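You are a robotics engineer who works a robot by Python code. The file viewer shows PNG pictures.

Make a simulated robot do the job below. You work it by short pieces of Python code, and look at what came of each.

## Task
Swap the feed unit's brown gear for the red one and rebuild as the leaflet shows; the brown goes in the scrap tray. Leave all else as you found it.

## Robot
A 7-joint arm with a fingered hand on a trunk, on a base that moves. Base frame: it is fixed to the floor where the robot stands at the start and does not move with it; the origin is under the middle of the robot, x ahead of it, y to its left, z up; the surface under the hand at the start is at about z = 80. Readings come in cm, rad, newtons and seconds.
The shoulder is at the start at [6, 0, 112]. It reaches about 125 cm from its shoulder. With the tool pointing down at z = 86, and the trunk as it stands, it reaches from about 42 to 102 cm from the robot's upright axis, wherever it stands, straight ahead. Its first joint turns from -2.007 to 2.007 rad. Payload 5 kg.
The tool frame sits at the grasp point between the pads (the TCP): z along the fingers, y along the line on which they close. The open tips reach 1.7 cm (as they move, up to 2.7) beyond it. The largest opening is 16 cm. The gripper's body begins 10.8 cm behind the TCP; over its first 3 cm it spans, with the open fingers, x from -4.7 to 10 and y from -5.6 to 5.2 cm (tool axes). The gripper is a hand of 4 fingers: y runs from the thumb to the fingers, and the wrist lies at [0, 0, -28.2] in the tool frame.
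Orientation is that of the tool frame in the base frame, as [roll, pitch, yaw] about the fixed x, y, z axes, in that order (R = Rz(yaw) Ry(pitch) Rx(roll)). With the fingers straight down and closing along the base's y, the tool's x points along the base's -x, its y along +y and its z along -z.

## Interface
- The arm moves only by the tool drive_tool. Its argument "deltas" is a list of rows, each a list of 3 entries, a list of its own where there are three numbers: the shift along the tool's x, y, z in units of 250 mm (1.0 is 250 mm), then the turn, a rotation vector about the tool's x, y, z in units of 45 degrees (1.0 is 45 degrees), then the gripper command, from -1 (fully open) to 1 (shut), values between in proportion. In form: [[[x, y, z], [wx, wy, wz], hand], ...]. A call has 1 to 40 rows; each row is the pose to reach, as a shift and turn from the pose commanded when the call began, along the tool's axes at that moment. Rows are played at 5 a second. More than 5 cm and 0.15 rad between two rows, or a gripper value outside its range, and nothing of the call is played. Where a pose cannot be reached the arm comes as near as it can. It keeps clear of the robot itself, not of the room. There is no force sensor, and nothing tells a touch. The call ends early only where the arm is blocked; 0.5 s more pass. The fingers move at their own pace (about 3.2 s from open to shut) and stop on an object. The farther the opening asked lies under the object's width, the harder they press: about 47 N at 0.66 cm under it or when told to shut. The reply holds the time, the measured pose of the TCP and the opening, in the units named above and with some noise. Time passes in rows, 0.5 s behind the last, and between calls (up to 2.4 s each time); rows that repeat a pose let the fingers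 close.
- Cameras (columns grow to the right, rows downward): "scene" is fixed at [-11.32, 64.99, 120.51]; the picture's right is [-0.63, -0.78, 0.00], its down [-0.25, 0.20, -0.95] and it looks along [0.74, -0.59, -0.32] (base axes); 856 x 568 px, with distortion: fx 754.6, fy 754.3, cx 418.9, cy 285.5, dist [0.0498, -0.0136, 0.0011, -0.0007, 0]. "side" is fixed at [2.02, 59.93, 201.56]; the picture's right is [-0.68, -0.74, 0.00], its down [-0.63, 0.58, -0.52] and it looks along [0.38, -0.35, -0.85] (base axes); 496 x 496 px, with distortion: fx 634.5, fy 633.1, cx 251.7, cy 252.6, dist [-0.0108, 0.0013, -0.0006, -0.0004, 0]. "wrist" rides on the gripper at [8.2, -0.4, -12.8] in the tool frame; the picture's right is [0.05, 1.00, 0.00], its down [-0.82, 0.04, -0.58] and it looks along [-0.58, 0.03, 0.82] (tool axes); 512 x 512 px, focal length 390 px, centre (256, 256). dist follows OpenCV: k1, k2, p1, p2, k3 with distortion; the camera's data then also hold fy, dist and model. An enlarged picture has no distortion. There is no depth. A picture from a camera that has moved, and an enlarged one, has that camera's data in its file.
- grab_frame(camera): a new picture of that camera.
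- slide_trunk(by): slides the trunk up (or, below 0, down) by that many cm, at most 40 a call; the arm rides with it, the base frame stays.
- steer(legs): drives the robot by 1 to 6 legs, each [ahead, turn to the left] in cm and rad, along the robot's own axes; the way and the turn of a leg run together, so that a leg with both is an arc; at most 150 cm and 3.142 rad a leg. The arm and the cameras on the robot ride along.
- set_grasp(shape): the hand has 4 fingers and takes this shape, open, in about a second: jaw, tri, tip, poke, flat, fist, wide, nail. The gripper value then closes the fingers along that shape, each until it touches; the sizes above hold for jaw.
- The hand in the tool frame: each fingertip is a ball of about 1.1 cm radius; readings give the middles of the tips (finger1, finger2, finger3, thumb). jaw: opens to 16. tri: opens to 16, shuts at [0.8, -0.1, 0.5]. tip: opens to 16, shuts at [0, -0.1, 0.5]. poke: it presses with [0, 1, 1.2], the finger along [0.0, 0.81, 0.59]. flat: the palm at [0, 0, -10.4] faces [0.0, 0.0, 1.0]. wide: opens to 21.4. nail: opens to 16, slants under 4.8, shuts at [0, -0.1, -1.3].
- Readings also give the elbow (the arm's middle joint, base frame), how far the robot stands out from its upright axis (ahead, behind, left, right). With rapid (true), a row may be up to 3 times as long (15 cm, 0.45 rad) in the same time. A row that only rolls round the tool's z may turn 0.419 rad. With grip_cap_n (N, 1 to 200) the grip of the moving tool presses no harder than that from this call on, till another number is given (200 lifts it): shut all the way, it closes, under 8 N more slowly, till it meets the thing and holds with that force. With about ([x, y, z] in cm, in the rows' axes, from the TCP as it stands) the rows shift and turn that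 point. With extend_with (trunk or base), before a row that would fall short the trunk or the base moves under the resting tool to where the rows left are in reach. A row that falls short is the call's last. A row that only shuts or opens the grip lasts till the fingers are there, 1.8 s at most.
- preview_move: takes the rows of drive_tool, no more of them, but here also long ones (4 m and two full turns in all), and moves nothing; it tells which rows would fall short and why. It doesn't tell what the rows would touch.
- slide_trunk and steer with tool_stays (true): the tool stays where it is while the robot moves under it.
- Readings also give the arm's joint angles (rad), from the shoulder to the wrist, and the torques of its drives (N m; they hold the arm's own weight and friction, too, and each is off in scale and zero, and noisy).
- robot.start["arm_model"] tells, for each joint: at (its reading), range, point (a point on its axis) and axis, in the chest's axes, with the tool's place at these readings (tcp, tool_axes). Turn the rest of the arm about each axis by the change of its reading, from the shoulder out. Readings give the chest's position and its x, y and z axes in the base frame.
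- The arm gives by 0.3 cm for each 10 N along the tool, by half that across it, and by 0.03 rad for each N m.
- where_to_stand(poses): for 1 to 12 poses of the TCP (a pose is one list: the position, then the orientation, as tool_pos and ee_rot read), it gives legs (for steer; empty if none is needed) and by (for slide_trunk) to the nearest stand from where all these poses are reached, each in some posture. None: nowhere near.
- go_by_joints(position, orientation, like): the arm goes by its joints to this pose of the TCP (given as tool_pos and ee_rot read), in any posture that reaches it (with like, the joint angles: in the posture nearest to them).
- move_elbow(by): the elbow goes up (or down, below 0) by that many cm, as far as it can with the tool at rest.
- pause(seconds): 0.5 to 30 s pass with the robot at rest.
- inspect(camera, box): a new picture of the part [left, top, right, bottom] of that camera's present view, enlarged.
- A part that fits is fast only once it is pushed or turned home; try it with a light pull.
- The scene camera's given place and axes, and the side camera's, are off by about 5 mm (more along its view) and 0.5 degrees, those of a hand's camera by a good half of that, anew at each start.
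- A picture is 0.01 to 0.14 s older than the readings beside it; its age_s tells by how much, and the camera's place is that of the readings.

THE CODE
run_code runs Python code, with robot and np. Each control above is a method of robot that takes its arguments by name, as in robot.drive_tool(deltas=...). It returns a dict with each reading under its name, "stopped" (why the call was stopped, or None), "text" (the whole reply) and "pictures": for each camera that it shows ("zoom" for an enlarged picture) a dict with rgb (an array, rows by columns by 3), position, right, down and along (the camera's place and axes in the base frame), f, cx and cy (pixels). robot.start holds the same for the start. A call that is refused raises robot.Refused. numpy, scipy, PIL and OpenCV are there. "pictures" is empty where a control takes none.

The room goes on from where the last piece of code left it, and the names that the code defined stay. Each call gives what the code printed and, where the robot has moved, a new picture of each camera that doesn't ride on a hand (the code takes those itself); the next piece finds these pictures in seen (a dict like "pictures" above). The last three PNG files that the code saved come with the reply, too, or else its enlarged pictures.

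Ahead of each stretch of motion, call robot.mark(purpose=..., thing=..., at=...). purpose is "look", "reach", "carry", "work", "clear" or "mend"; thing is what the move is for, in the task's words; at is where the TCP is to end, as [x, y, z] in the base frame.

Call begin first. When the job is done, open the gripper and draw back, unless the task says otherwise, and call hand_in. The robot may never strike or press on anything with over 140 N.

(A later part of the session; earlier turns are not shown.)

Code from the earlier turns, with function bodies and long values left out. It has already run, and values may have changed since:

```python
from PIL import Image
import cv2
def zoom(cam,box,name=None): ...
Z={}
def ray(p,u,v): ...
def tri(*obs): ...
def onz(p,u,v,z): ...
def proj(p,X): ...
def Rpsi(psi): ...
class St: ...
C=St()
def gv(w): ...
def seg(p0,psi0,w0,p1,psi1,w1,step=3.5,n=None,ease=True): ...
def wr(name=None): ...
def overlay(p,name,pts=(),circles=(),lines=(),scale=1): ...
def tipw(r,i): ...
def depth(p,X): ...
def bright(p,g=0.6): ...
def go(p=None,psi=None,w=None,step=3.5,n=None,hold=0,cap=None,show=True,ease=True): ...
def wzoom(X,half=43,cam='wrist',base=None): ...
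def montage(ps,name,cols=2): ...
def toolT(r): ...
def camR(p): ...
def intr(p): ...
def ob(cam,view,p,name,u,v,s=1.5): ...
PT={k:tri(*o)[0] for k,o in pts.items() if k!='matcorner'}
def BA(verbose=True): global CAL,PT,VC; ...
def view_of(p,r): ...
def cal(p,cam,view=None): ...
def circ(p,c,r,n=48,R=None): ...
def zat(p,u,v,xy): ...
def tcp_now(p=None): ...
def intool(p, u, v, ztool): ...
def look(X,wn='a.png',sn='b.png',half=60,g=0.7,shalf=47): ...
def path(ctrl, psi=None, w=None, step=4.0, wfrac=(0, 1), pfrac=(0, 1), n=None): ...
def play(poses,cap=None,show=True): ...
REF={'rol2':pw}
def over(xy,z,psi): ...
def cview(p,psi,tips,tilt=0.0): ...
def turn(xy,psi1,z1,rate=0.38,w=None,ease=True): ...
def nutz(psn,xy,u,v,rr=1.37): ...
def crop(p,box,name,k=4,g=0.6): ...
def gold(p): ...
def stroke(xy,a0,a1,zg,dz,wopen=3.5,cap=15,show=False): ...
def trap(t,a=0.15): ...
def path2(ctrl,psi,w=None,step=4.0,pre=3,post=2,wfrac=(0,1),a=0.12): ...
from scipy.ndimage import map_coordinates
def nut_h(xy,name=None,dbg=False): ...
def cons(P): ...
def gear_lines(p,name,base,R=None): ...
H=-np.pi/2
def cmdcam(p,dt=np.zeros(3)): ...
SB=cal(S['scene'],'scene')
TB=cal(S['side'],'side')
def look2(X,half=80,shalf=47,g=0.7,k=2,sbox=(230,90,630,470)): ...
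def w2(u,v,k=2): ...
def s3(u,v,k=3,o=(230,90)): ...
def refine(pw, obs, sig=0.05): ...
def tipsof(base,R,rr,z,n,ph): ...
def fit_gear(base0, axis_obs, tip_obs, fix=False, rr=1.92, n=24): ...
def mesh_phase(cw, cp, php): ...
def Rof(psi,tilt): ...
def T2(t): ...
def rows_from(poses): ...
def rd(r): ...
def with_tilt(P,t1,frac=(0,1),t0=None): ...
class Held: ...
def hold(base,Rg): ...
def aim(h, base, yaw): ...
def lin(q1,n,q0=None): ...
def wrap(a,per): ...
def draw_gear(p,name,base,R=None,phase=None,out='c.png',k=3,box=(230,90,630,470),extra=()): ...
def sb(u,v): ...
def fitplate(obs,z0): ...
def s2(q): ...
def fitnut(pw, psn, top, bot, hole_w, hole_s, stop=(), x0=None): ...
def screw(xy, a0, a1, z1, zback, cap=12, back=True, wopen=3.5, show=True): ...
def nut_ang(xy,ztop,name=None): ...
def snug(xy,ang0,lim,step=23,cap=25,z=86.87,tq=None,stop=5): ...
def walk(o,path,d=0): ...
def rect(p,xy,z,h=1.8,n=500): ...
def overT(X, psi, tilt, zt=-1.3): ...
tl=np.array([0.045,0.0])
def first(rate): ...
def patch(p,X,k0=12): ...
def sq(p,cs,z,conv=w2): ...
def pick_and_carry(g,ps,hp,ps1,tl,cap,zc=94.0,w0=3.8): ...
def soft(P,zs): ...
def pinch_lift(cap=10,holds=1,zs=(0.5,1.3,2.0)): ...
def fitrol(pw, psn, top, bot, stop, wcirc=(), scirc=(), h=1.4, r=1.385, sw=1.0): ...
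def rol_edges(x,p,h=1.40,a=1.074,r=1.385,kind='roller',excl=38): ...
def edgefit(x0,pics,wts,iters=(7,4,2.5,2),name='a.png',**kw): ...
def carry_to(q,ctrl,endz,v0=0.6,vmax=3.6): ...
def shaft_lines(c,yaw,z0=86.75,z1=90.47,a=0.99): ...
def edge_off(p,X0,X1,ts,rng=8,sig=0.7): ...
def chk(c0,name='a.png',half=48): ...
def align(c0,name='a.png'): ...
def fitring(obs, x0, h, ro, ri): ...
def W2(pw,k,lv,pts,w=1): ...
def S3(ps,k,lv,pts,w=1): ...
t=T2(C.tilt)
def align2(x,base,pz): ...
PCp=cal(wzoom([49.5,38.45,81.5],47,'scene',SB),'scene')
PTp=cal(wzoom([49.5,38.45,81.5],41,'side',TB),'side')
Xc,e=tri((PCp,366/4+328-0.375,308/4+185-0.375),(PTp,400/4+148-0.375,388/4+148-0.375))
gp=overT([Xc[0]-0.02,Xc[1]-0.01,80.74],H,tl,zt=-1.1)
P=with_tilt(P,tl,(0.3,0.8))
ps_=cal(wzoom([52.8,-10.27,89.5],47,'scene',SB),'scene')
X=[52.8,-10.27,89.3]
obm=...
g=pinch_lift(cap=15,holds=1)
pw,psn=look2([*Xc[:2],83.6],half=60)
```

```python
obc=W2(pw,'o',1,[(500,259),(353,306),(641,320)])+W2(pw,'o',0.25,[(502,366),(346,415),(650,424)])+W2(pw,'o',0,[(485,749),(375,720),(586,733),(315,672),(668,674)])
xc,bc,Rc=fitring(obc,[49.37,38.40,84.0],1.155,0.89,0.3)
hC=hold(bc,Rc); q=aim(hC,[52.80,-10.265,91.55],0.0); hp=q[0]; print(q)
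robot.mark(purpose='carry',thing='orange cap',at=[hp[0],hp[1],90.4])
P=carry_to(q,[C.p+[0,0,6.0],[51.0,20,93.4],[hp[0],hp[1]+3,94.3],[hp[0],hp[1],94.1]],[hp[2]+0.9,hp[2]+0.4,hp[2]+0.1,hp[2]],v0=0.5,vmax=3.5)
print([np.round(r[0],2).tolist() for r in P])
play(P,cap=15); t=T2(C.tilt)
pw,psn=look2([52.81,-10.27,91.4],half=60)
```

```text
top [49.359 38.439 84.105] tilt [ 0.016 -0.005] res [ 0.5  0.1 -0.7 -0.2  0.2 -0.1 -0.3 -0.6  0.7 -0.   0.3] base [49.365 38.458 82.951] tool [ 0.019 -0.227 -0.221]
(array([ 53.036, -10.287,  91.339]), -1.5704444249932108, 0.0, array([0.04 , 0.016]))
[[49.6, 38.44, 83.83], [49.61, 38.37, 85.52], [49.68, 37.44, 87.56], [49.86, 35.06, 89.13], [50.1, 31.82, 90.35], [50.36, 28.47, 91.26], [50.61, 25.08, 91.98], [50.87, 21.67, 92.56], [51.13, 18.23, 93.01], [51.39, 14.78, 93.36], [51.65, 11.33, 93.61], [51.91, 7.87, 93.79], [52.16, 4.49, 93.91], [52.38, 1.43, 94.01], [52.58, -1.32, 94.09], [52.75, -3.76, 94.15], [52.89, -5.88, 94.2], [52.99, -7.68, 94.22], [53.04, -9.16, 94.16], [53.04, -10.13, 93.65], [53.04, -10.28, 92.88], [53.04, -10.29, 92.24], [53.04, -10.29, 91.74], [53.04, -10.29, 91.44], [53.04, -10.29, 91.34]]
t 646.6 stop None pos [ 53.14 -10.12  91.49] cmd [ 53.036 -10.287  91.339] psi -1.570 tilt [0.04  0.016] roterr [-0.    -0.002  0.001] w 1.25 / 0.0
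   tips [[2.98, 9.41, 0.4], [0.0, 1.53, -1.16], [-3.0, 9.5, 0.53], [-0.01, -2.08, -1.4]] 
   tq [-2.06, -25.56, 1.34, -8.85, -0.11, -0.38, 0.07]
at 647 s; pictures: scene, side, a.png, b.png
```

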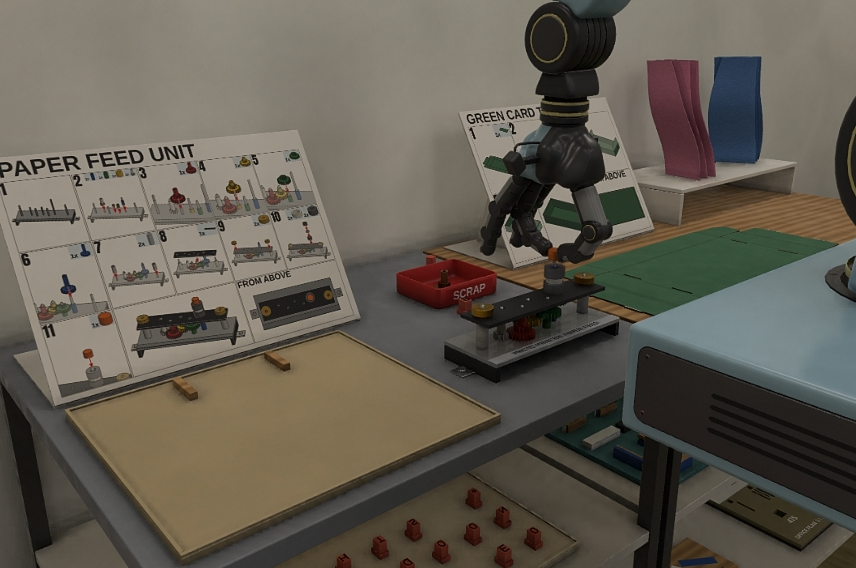

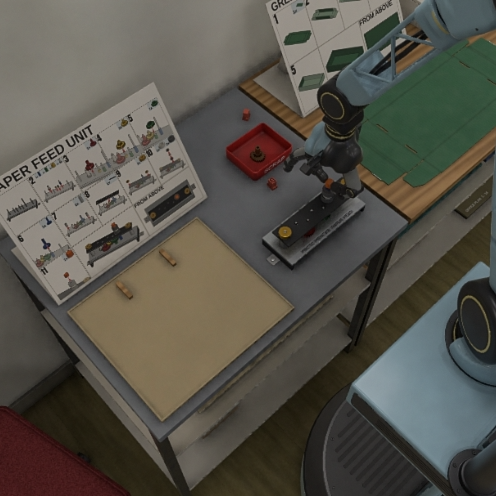

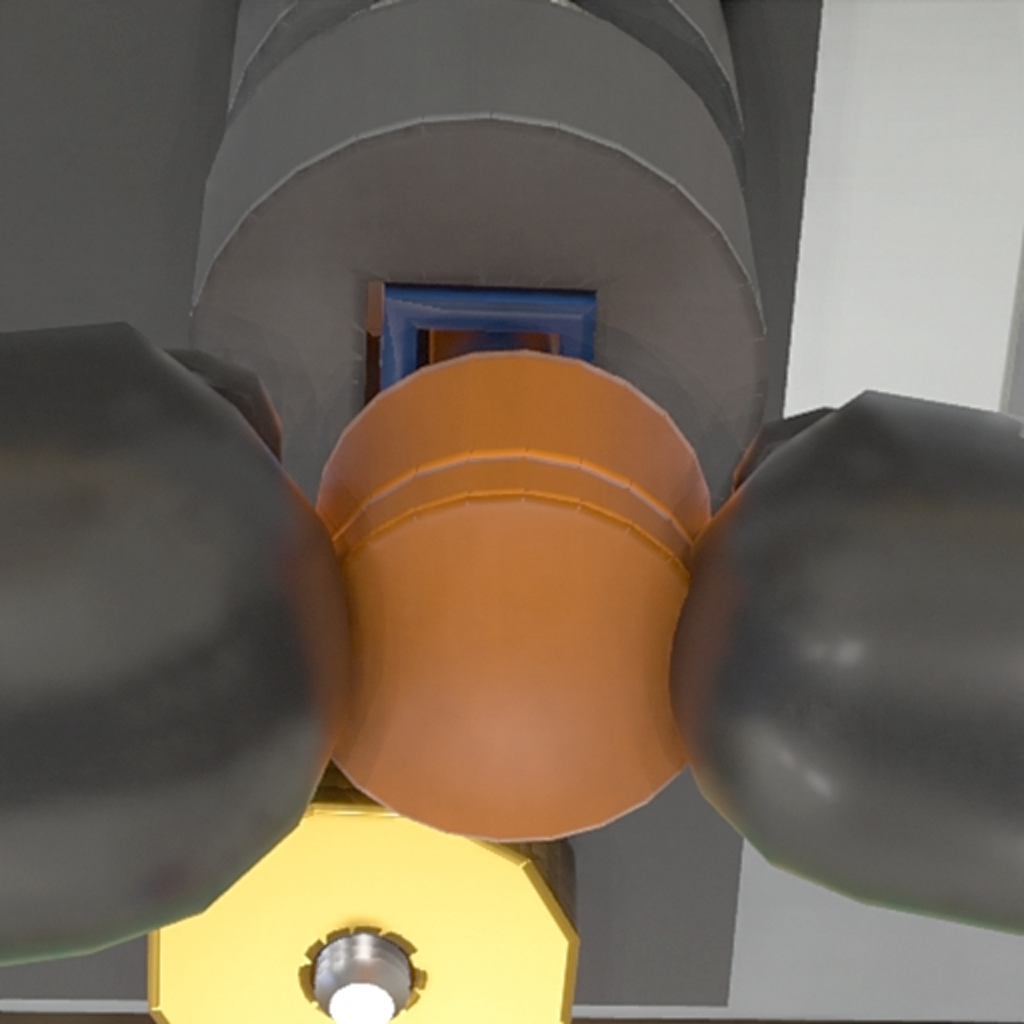

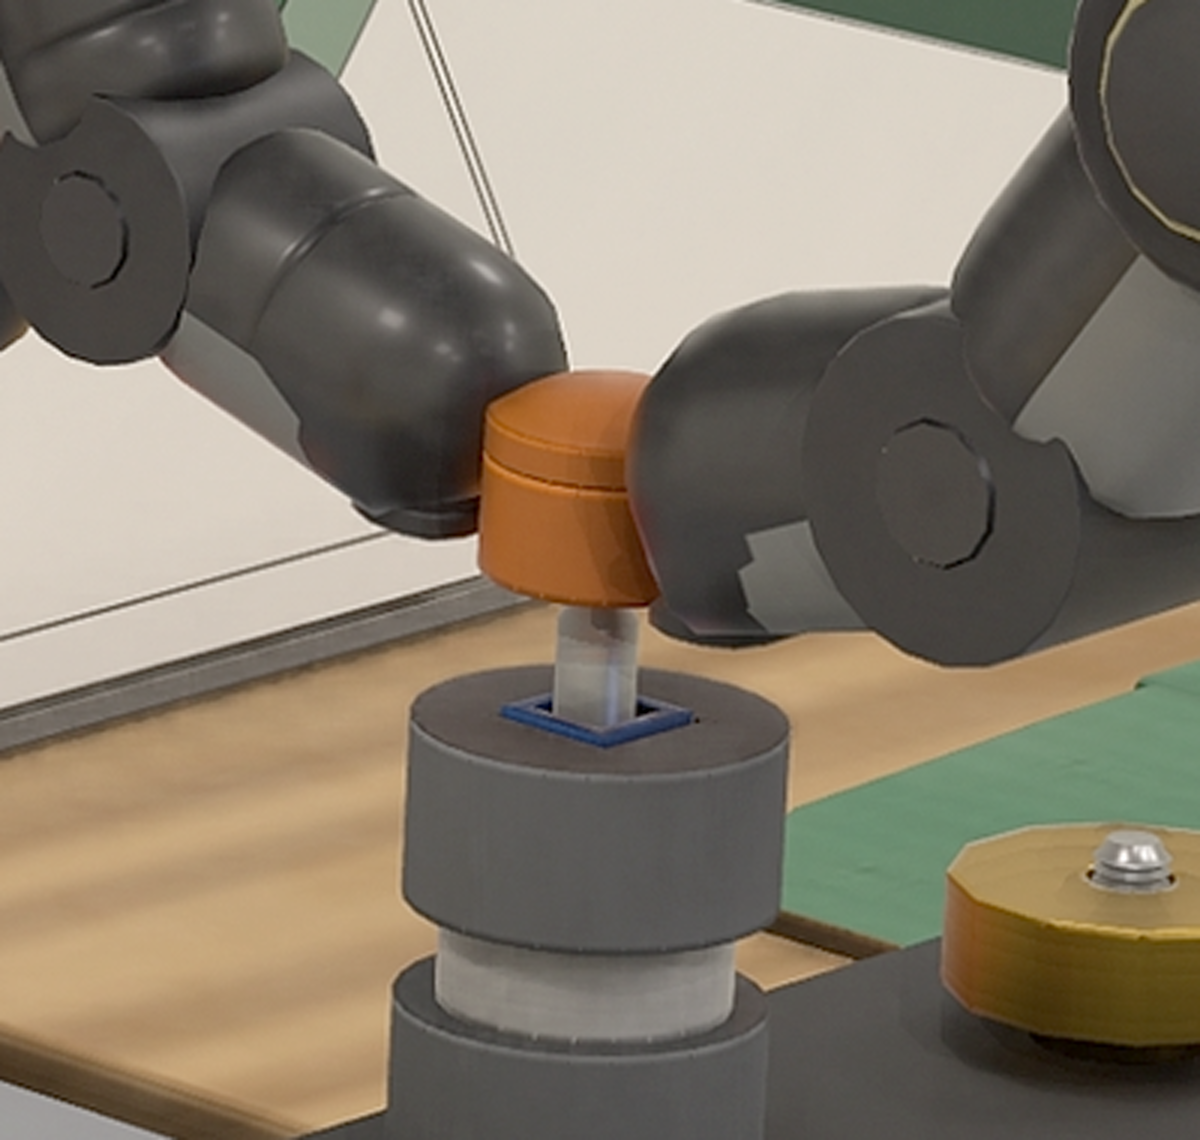

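```python
obc=W2(pw,'o',1,[(520,350),(372,397),(665,411),(322,472),(708,488)])+W2(pw,'o',0.25,[(524,457),(368,503),(668,515)])+W2(pw,'o',0,[(505,841),(395,812),(606,824),(333,762),(688,765)])
osc=S3(psn,'o',1,[(610,608),(520,595),(477,565)])+S3(psn,'o',0.25,[(590,489),(510,472)])
xc,bc,Rc=fitring(obc,[52.8,-10.27,92.65],1.155,0.89,0.3)
xc,bc,Rc=fitring(obc+osc,[52.8,-10.27,92.65],1.155,0.89,0.3)
a=onz(pw,*w2(385,285),90.47); b_=onz(pw,*w2(596,291),90.47); print('shaft',(a+b_)/2-[0,0.495,0],'bore',onz(pw,*w2(418,329),90.47),onz(pw,*w2(562,333),90.47))
print('stud',onz(pw,*w2(361,1005),88.347))
d=bc[:2]-psn['position'][:2]; d/=np.linalg.norm(d); left=np.array([-d[1],d[0],0])
pc=np.r_[bc[:2],90.6]
print('pin edges',[edge_off(psn,pc+s*left*0.3,pc+s*left*0.3+[0,0,0.4],np.linspace(0.3,1,6),rng=5) for s in (1,-1)],'cap left',edge_off(psn,bc+left*0.89,xc[:3]+left*0.89,np.linspace(0.05,0.3,6),rng=4))
pzz=cmdcam(wzoom([52.8,-10.0,90.6],43,'wrist',cmdcam(wr()))); crop(pzz,(106,106,406,406),'a.png',k=3,g=0.45)
```

```text
top [ 52.803 -10.241  92.721] tilt [ 0.004 -0.02 ] res [ 0.2  0.6 -0.2 -0.7 -0.4 -0.  -0.  -0.   0.  -0.2  0.3  0.1  0.1] base [ 52.826 -10.237  91.567] tool [ 0.046 -0.201 -0.237]
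top [ 52.804 -10.277  92.663] tilt [-0.001 -0.021] res [ 0.8  1.2  0.4  0.   0.1 -0.1 -0.   0.2  0.6  0.4  1.   0.7  0.8  1.2  1.3  0.4 -0.4 -0.1] base [ 52.829 -10.278  91.508] tool [ 0.006 -0.2   -0.178]
shaft [ 52.718 -10.144  90.47 ] bore [52.386 -9.876 90.47 ] [53.058 -9.876 90.47 ]
stud [ 52.128 -15.89   88.347]
pin edges [np.float64(0.013), np.float64(0.007)] cap left -0.011
at 647 s; pictures: a.png
```

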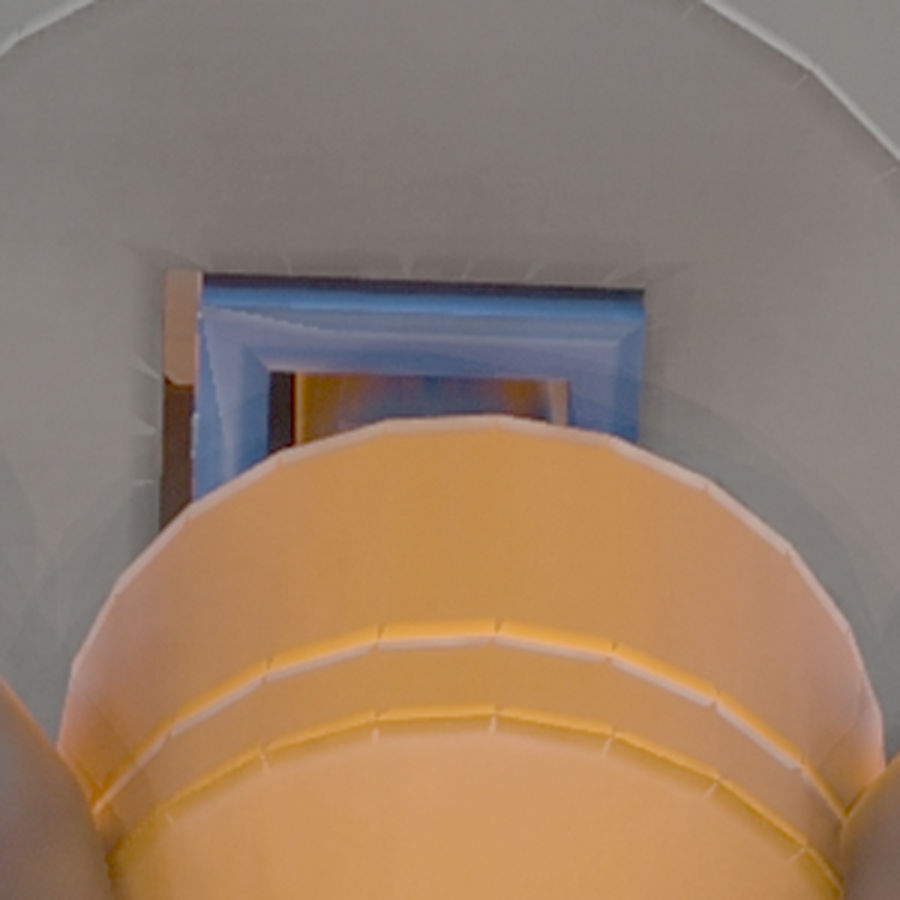

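```python
hC=hold(bc,Rc); q=aim(hC,[52.757,-10.225,91.46],0.0); print(q); t=T2(q[3])
robot.mark(purpose='work',thing='orange cap',at=[q[0][0],q[0][1],90.3])
play([(q[0]+[0,0,dz],q[1],0.0,t) for dz in (0,-0.1,-0.25,-0.42,-0.55)],cap=15)
pw,psn=look2([52.81,-10.27,91.0],half=60)
```

```text
(array([ 52.96 , -10.234,  91.286]), -1.5702900469986554, 0.0, array([0.019, 0.015]))
t 647.8 stop None pos [ 52.92 -10.09  90.81] cmd [ 52.96  -10.234  90.736] psi -1.570 tilt [0.019 0.015] roterr [-0.005  0.     0.003] w 1.25 / 0.0
   tips [[2.98, 9.41, 0.4], [0.0, 1.53, -1.16], [-3.0, 9.5, 0.53], [-0.01, -2.08, -1.4]] 
   tq [-2.28, -27.47, 2.09, -8.17, -0.14, -0.32, -0.02]
at 648 s; pictures: scene, side, a.png, b.png
```

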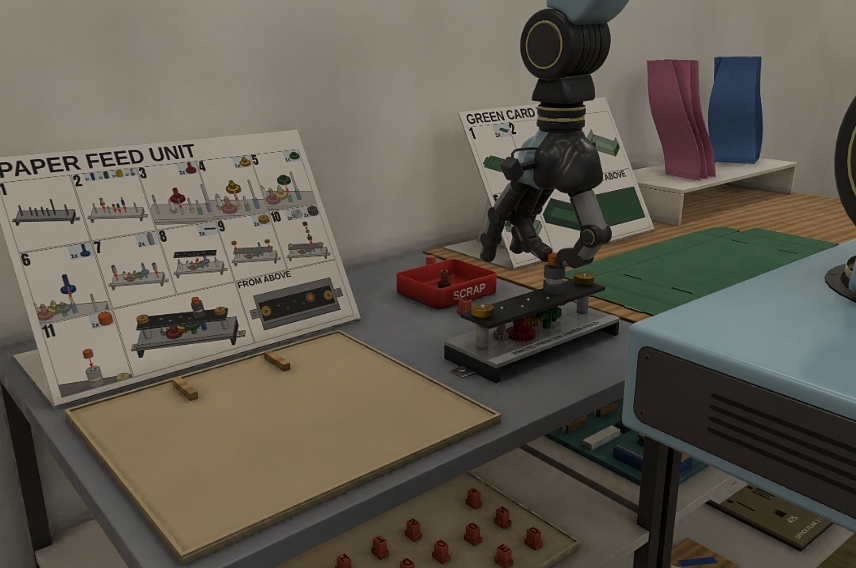

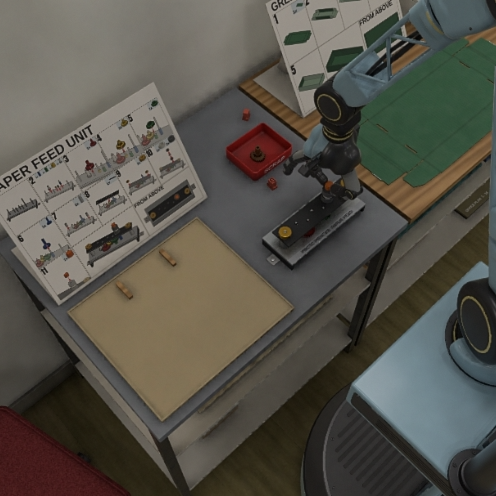

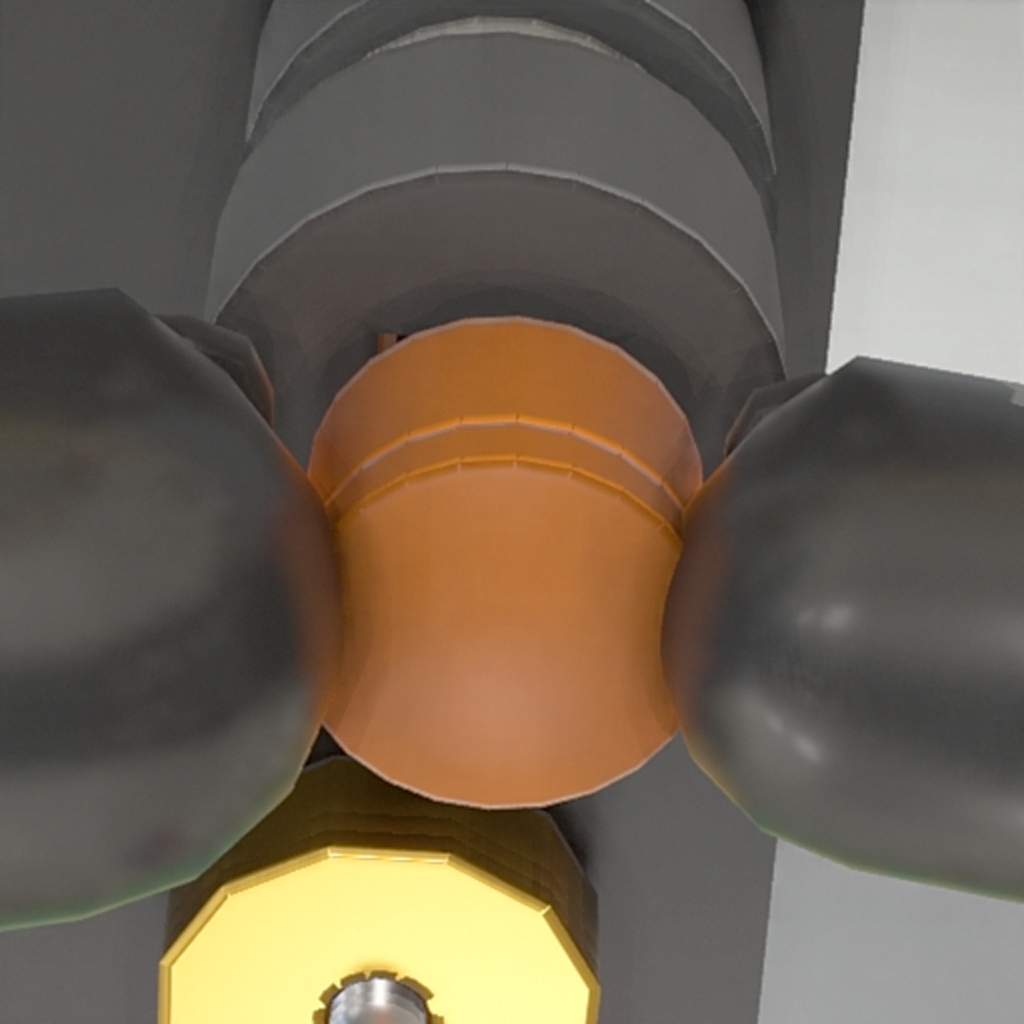

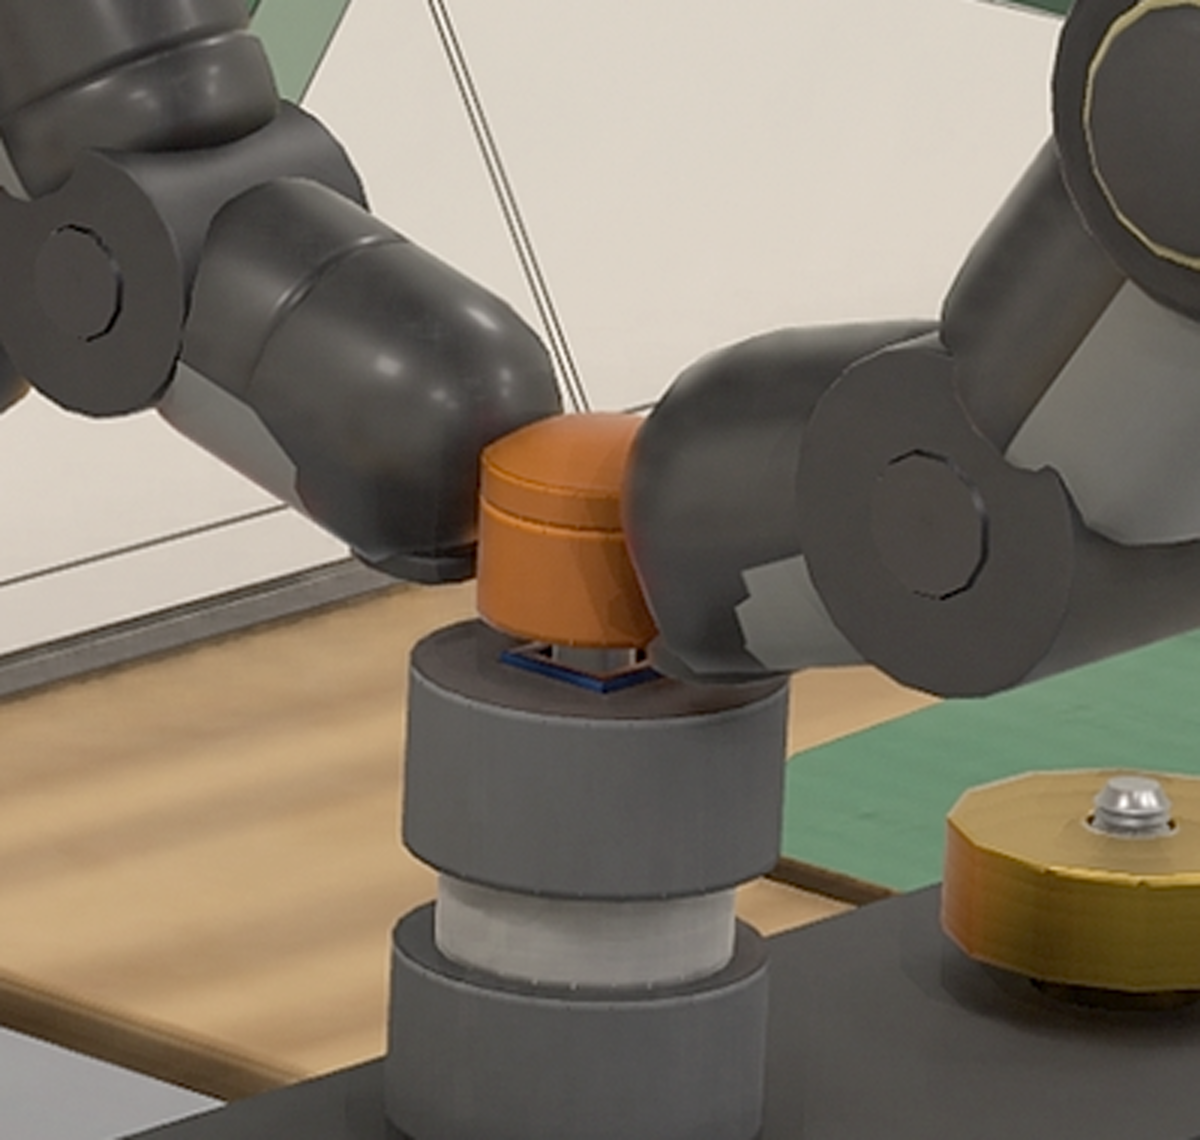

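```python
def cap_h(p=None,dbg=False):
    p=p or cal(wzoom([52.8,-10.27,91.0],47,'scene',SB),'scene')
    im=np.asarray(p['rgb']).astype(float); ex=im[...,0]-im[...,2]; xy=PT['blue'][:2]
    hh=xy-p['position'][:2]; hh/=np.linalg.norm(hh); left=np.array([-hh[1],hh[0]]); zs=np.arange(90.2,92.8,0.005); bot=[]; top=[]
    for s in np.linspace(0.0,0.6,7):
        q_=xy+left*s-hh*np.sqrt(0.89**2-s*s); uv=np.array([proj(p,[*q_,z]) for z in zs]); v=map_coordinates(ex,[uv[:,1],uv[:,0]],order=1)
        th=0.5*np.percentile(v,70); i=np.where(v>th)[0]; bot.append(zs[i[0]])
    for s in np.linspace(-0.1,0.15,4):
        q_=xy+left*s; uv=np.array([proj(p,[*q_,z]) for z in zs]); v=map_coordinates(ex,[uv[:,1],uv[:,0]],order=1); i=np.where(v>0.5*(np.percentile(v,70)+v[-10:].mean()))[0]; top.append(zs[i[-1]])
    if dbg: print(np.round(bot,3),np.round(top,3))
    return round(float(np.median(bot)),3),round(float(np.median(top)),3)
h0=cap_h(cal(Z['s2'],'scene'),dbg=True); print('start',h0,'now',cap_h(dbg=True))
g=C.p.copy()
play([(np.r_[g[:2],z],C.psi,0.0,t) for z in (90.62,90.5,90.38,90.28)],cap=22)
print('now',cap_h(dbg=True))
pw,psn=look2([52.81,-10.27,90.8],half=60)
```

```text
[90.535 90.54  90.535 90.54  90.535 90.535 90.535] [92.045 92.045 92.04  92.035]
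[90.755 90.75  90.755 90.755 90.75  90.76  90.765] [92.3   92.29  92.28  92.275]
start (90.535, 92.042) now (90.755, 92.285)
t 649.1 stop None pos [ 53.03 -10.02  90.48] cmd [ 52.96  -10.234  90.28 ] psi -1.570 tilt [0.019 0.015] roterr [-0.005  0.     0.003] w 1.24 / 0.0
   tips [[2.98, 9.59, 0.42], [0.0, 1.53, -1.16], [-3.0, 9.5, 0.53], [0.04, -2.0, -1.54]] 
   tq [-1.45, -26.21, 1.59, -8.56, 0.04, -0.44, 0.0]
[90.635 90.615 90.615 90.625 90.62  90.625 90.62 ] [92.15  92.14  92.135 92.12 ]
now (90.62, 92.137)
at 649 s; pictures: scene, side, a.png, b.png
```

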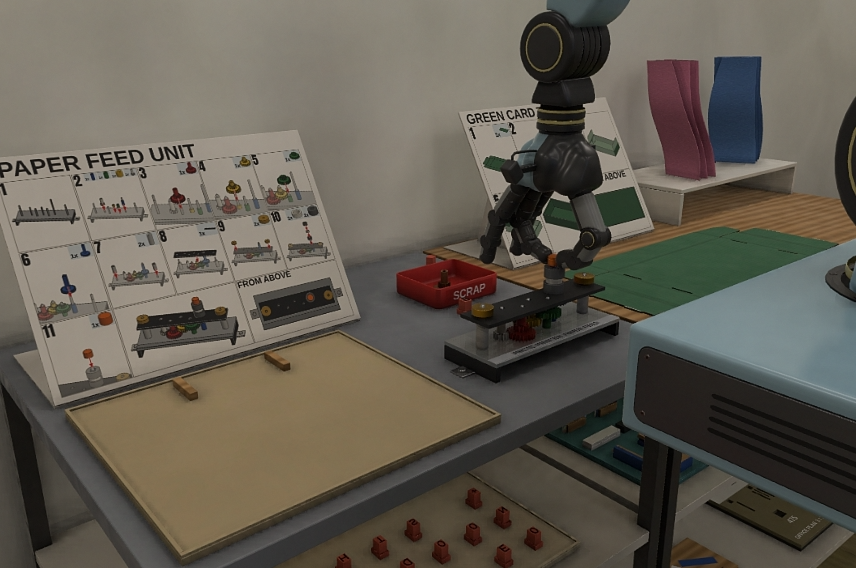

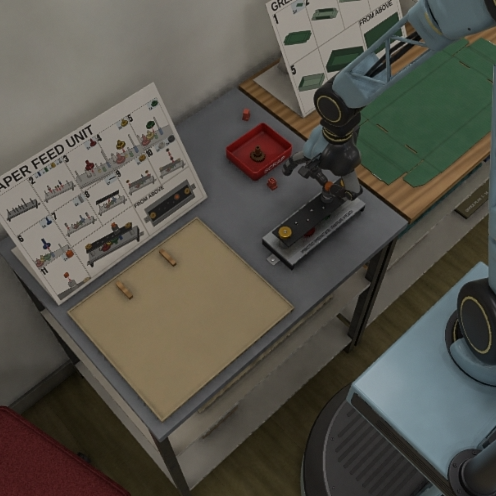

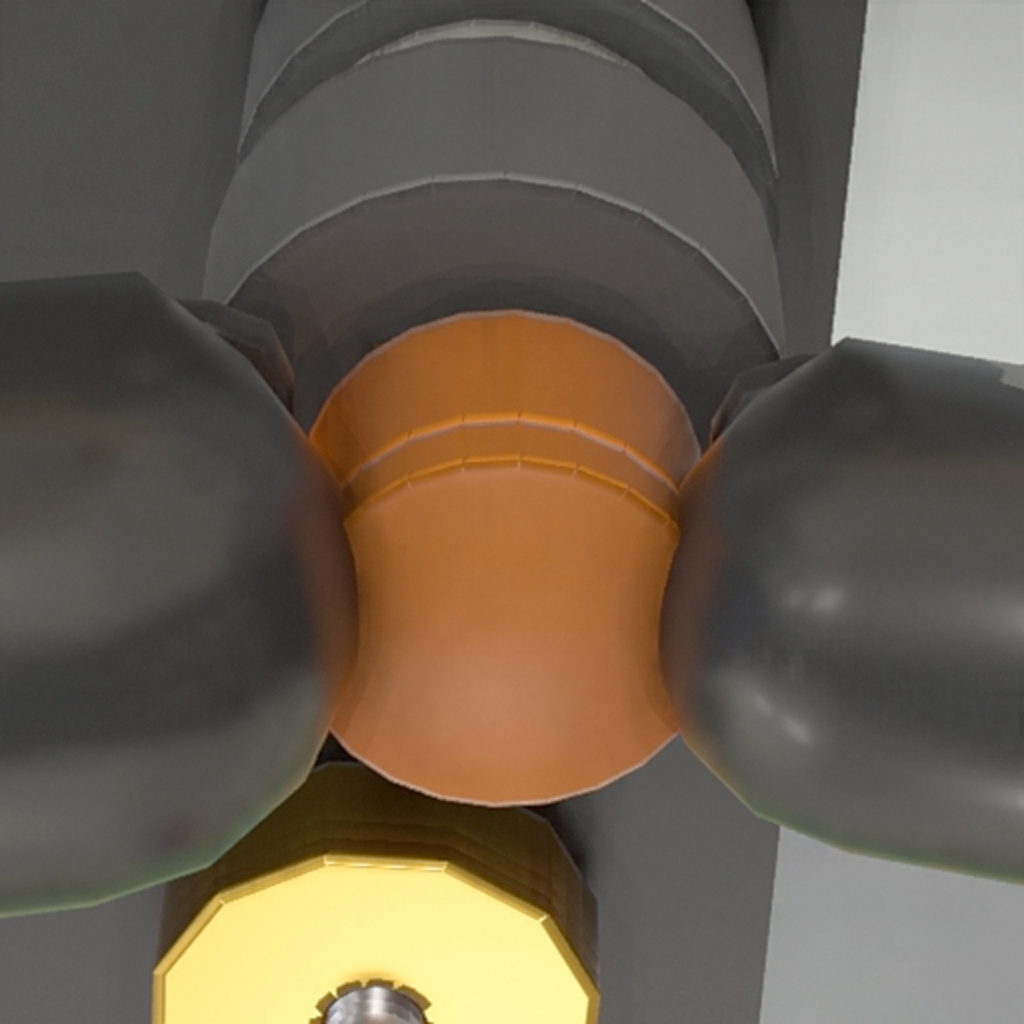

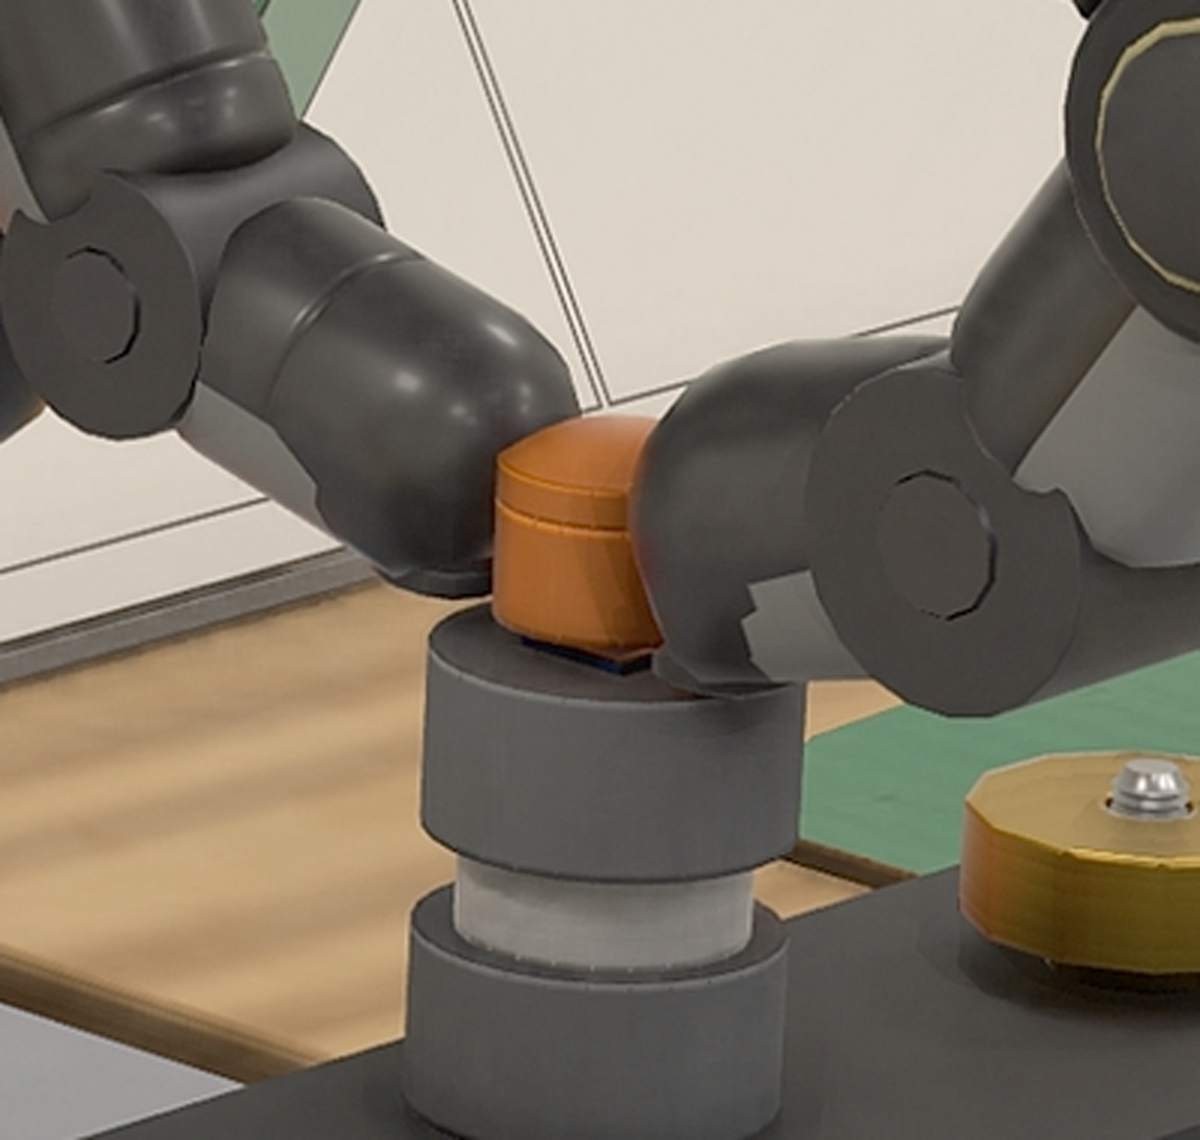

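```python
print(C.p,C.psi,C.w,C.tilt,t)
print(cap_h(),h0)
print(C.last['text'] if isinstance(C.last,dict) else C.last)
pw,psn=look2(np.array([52.76,-10.22,91]),3)
```

```text
[ 52.96  -10.234  90.28 ] -1.5702900469986554 0.0 [0.019 0.015] [0.019 0.015]
(90.62, 92.135) (90.535, 92.042)
time_s: 649.1
tool_pos: [53.03, -10.02, 90.48]
ee_rot: [3.123, 0.02, 1.574]
grip_width: 1.24
shape: nail
fingertips: [[2.98, 9.59, 0.42], [0.0, 1.53, -1.16], [-3.0, 9.5, 0.53], [0.04, -2.0, -1.54]]
joint angles: [0.494, 0.382, 0.33, 2.283, -0.291, 0.492, 0.07]
joint torques: [-1.45, -26.21, 1.59, -8.56, 0.04, -0.44, 0.0]
elbow: [26.23, -9.17, 156.72]
joints allow a turn about the tool's z of: [4.363, -3.84]
trunk travel left (down, up): [-47.5, 51.5]
robot x, y, heading: [0.07, 0.07, -0.001]
stands out: [63.8, 31.0, 35.0, 35.0]
chest position: [0.03, -0.12, 111.97]
chest axes: [[1.0, 0.0, 0.0001], [0.0, 1.0, 0.0], [-0.0001, 0.0, 1.0]]
at 649 s; pictures: a.png, b.png
```

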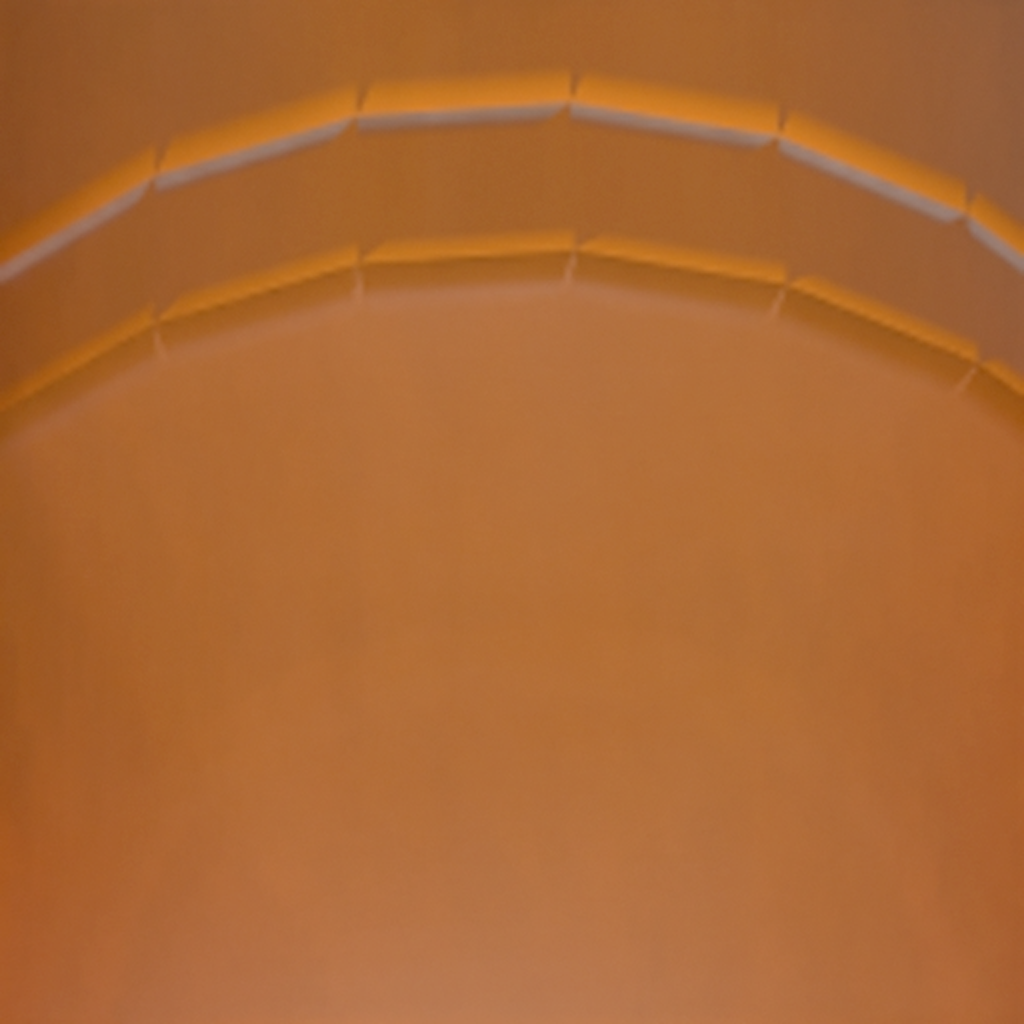

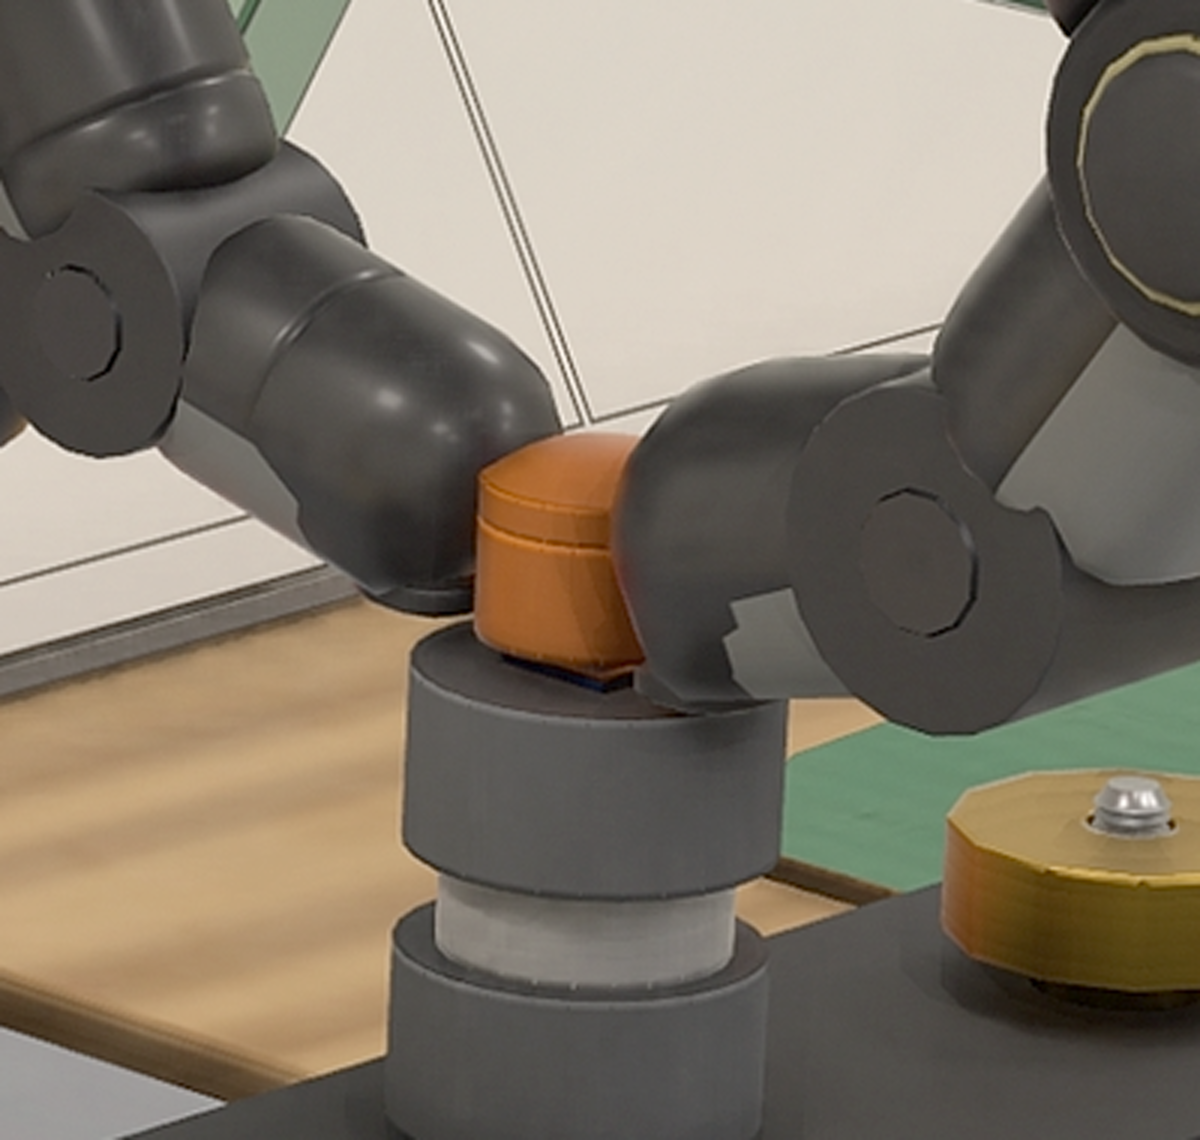

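```python
robot.mark(purpose="work",thing="orange cap",at=[52.87,-10.23,92.7])
p1=np.array([52.93,-10.23,90.5])
P=[(p1,C.psi,1.6),(p1,C.psi,2.6),(p1+[0,0,0.1],C.psi,2.6)]
P+=seg(p1+[0,0,0.1],C.psi,2.6,[52.87,-10.23,92.7],C.psi,2.6,n=4)
play(P)
print(cap_h(),h0)
play([(C.p,C.psi,0.0)],cap=45)
print(C.last['fingertips'],cap_h())
pw,psn=look2(np.array([52.76,-10.22,92]),80)
```

```text
t 651.7 stop None pos [ 52.86 -10.02  92.71] cmd [ 52.87 -10.23  92.7 ] psi -1.570 tilt [0.019 0.015] roterr [-0.005  0.     0.003] w 2.75 / 2.6
   tips [[2.98, 12.43, -1.51], [0.02, 2.37, -1.15], [-3.09, 12.46, -1.43], [0.02, -2.63, -1.43]] 
   tq [-1.26, -25.46, 2.12, -8.62, 0.08, -0.41, -0.01]
(90.64, 92.117) (90.535, 92.042)
t 653.6 stop None pos [ 52.87 -10.02  92.69] cmd [ 52.87 -10.23  92.7 ] psi -1.570 tilt [0.019 0.015] roterr [-0.005  0.     0.003] w 0.01 / 0.0
   tips [[3.0, 12.16, -1.27], [-0.03, 0.67, -1.21], [-2.94, 12.19, -1.32], [-0.01, -1.13, -1.4]] 
   tq [-1.78, -25.14, 1.79, -8.57, -0.08, -0.3, 0.15]
[[3.0, 12.16, -1.27], [-0.03, 0.67, -1.21], [-2.94, 12.19, -1.32], [-0.01, -1.13, -1.4]] (90.635, 92.377)
at 654 s; pictures: scene, side, a.png, b.png
```

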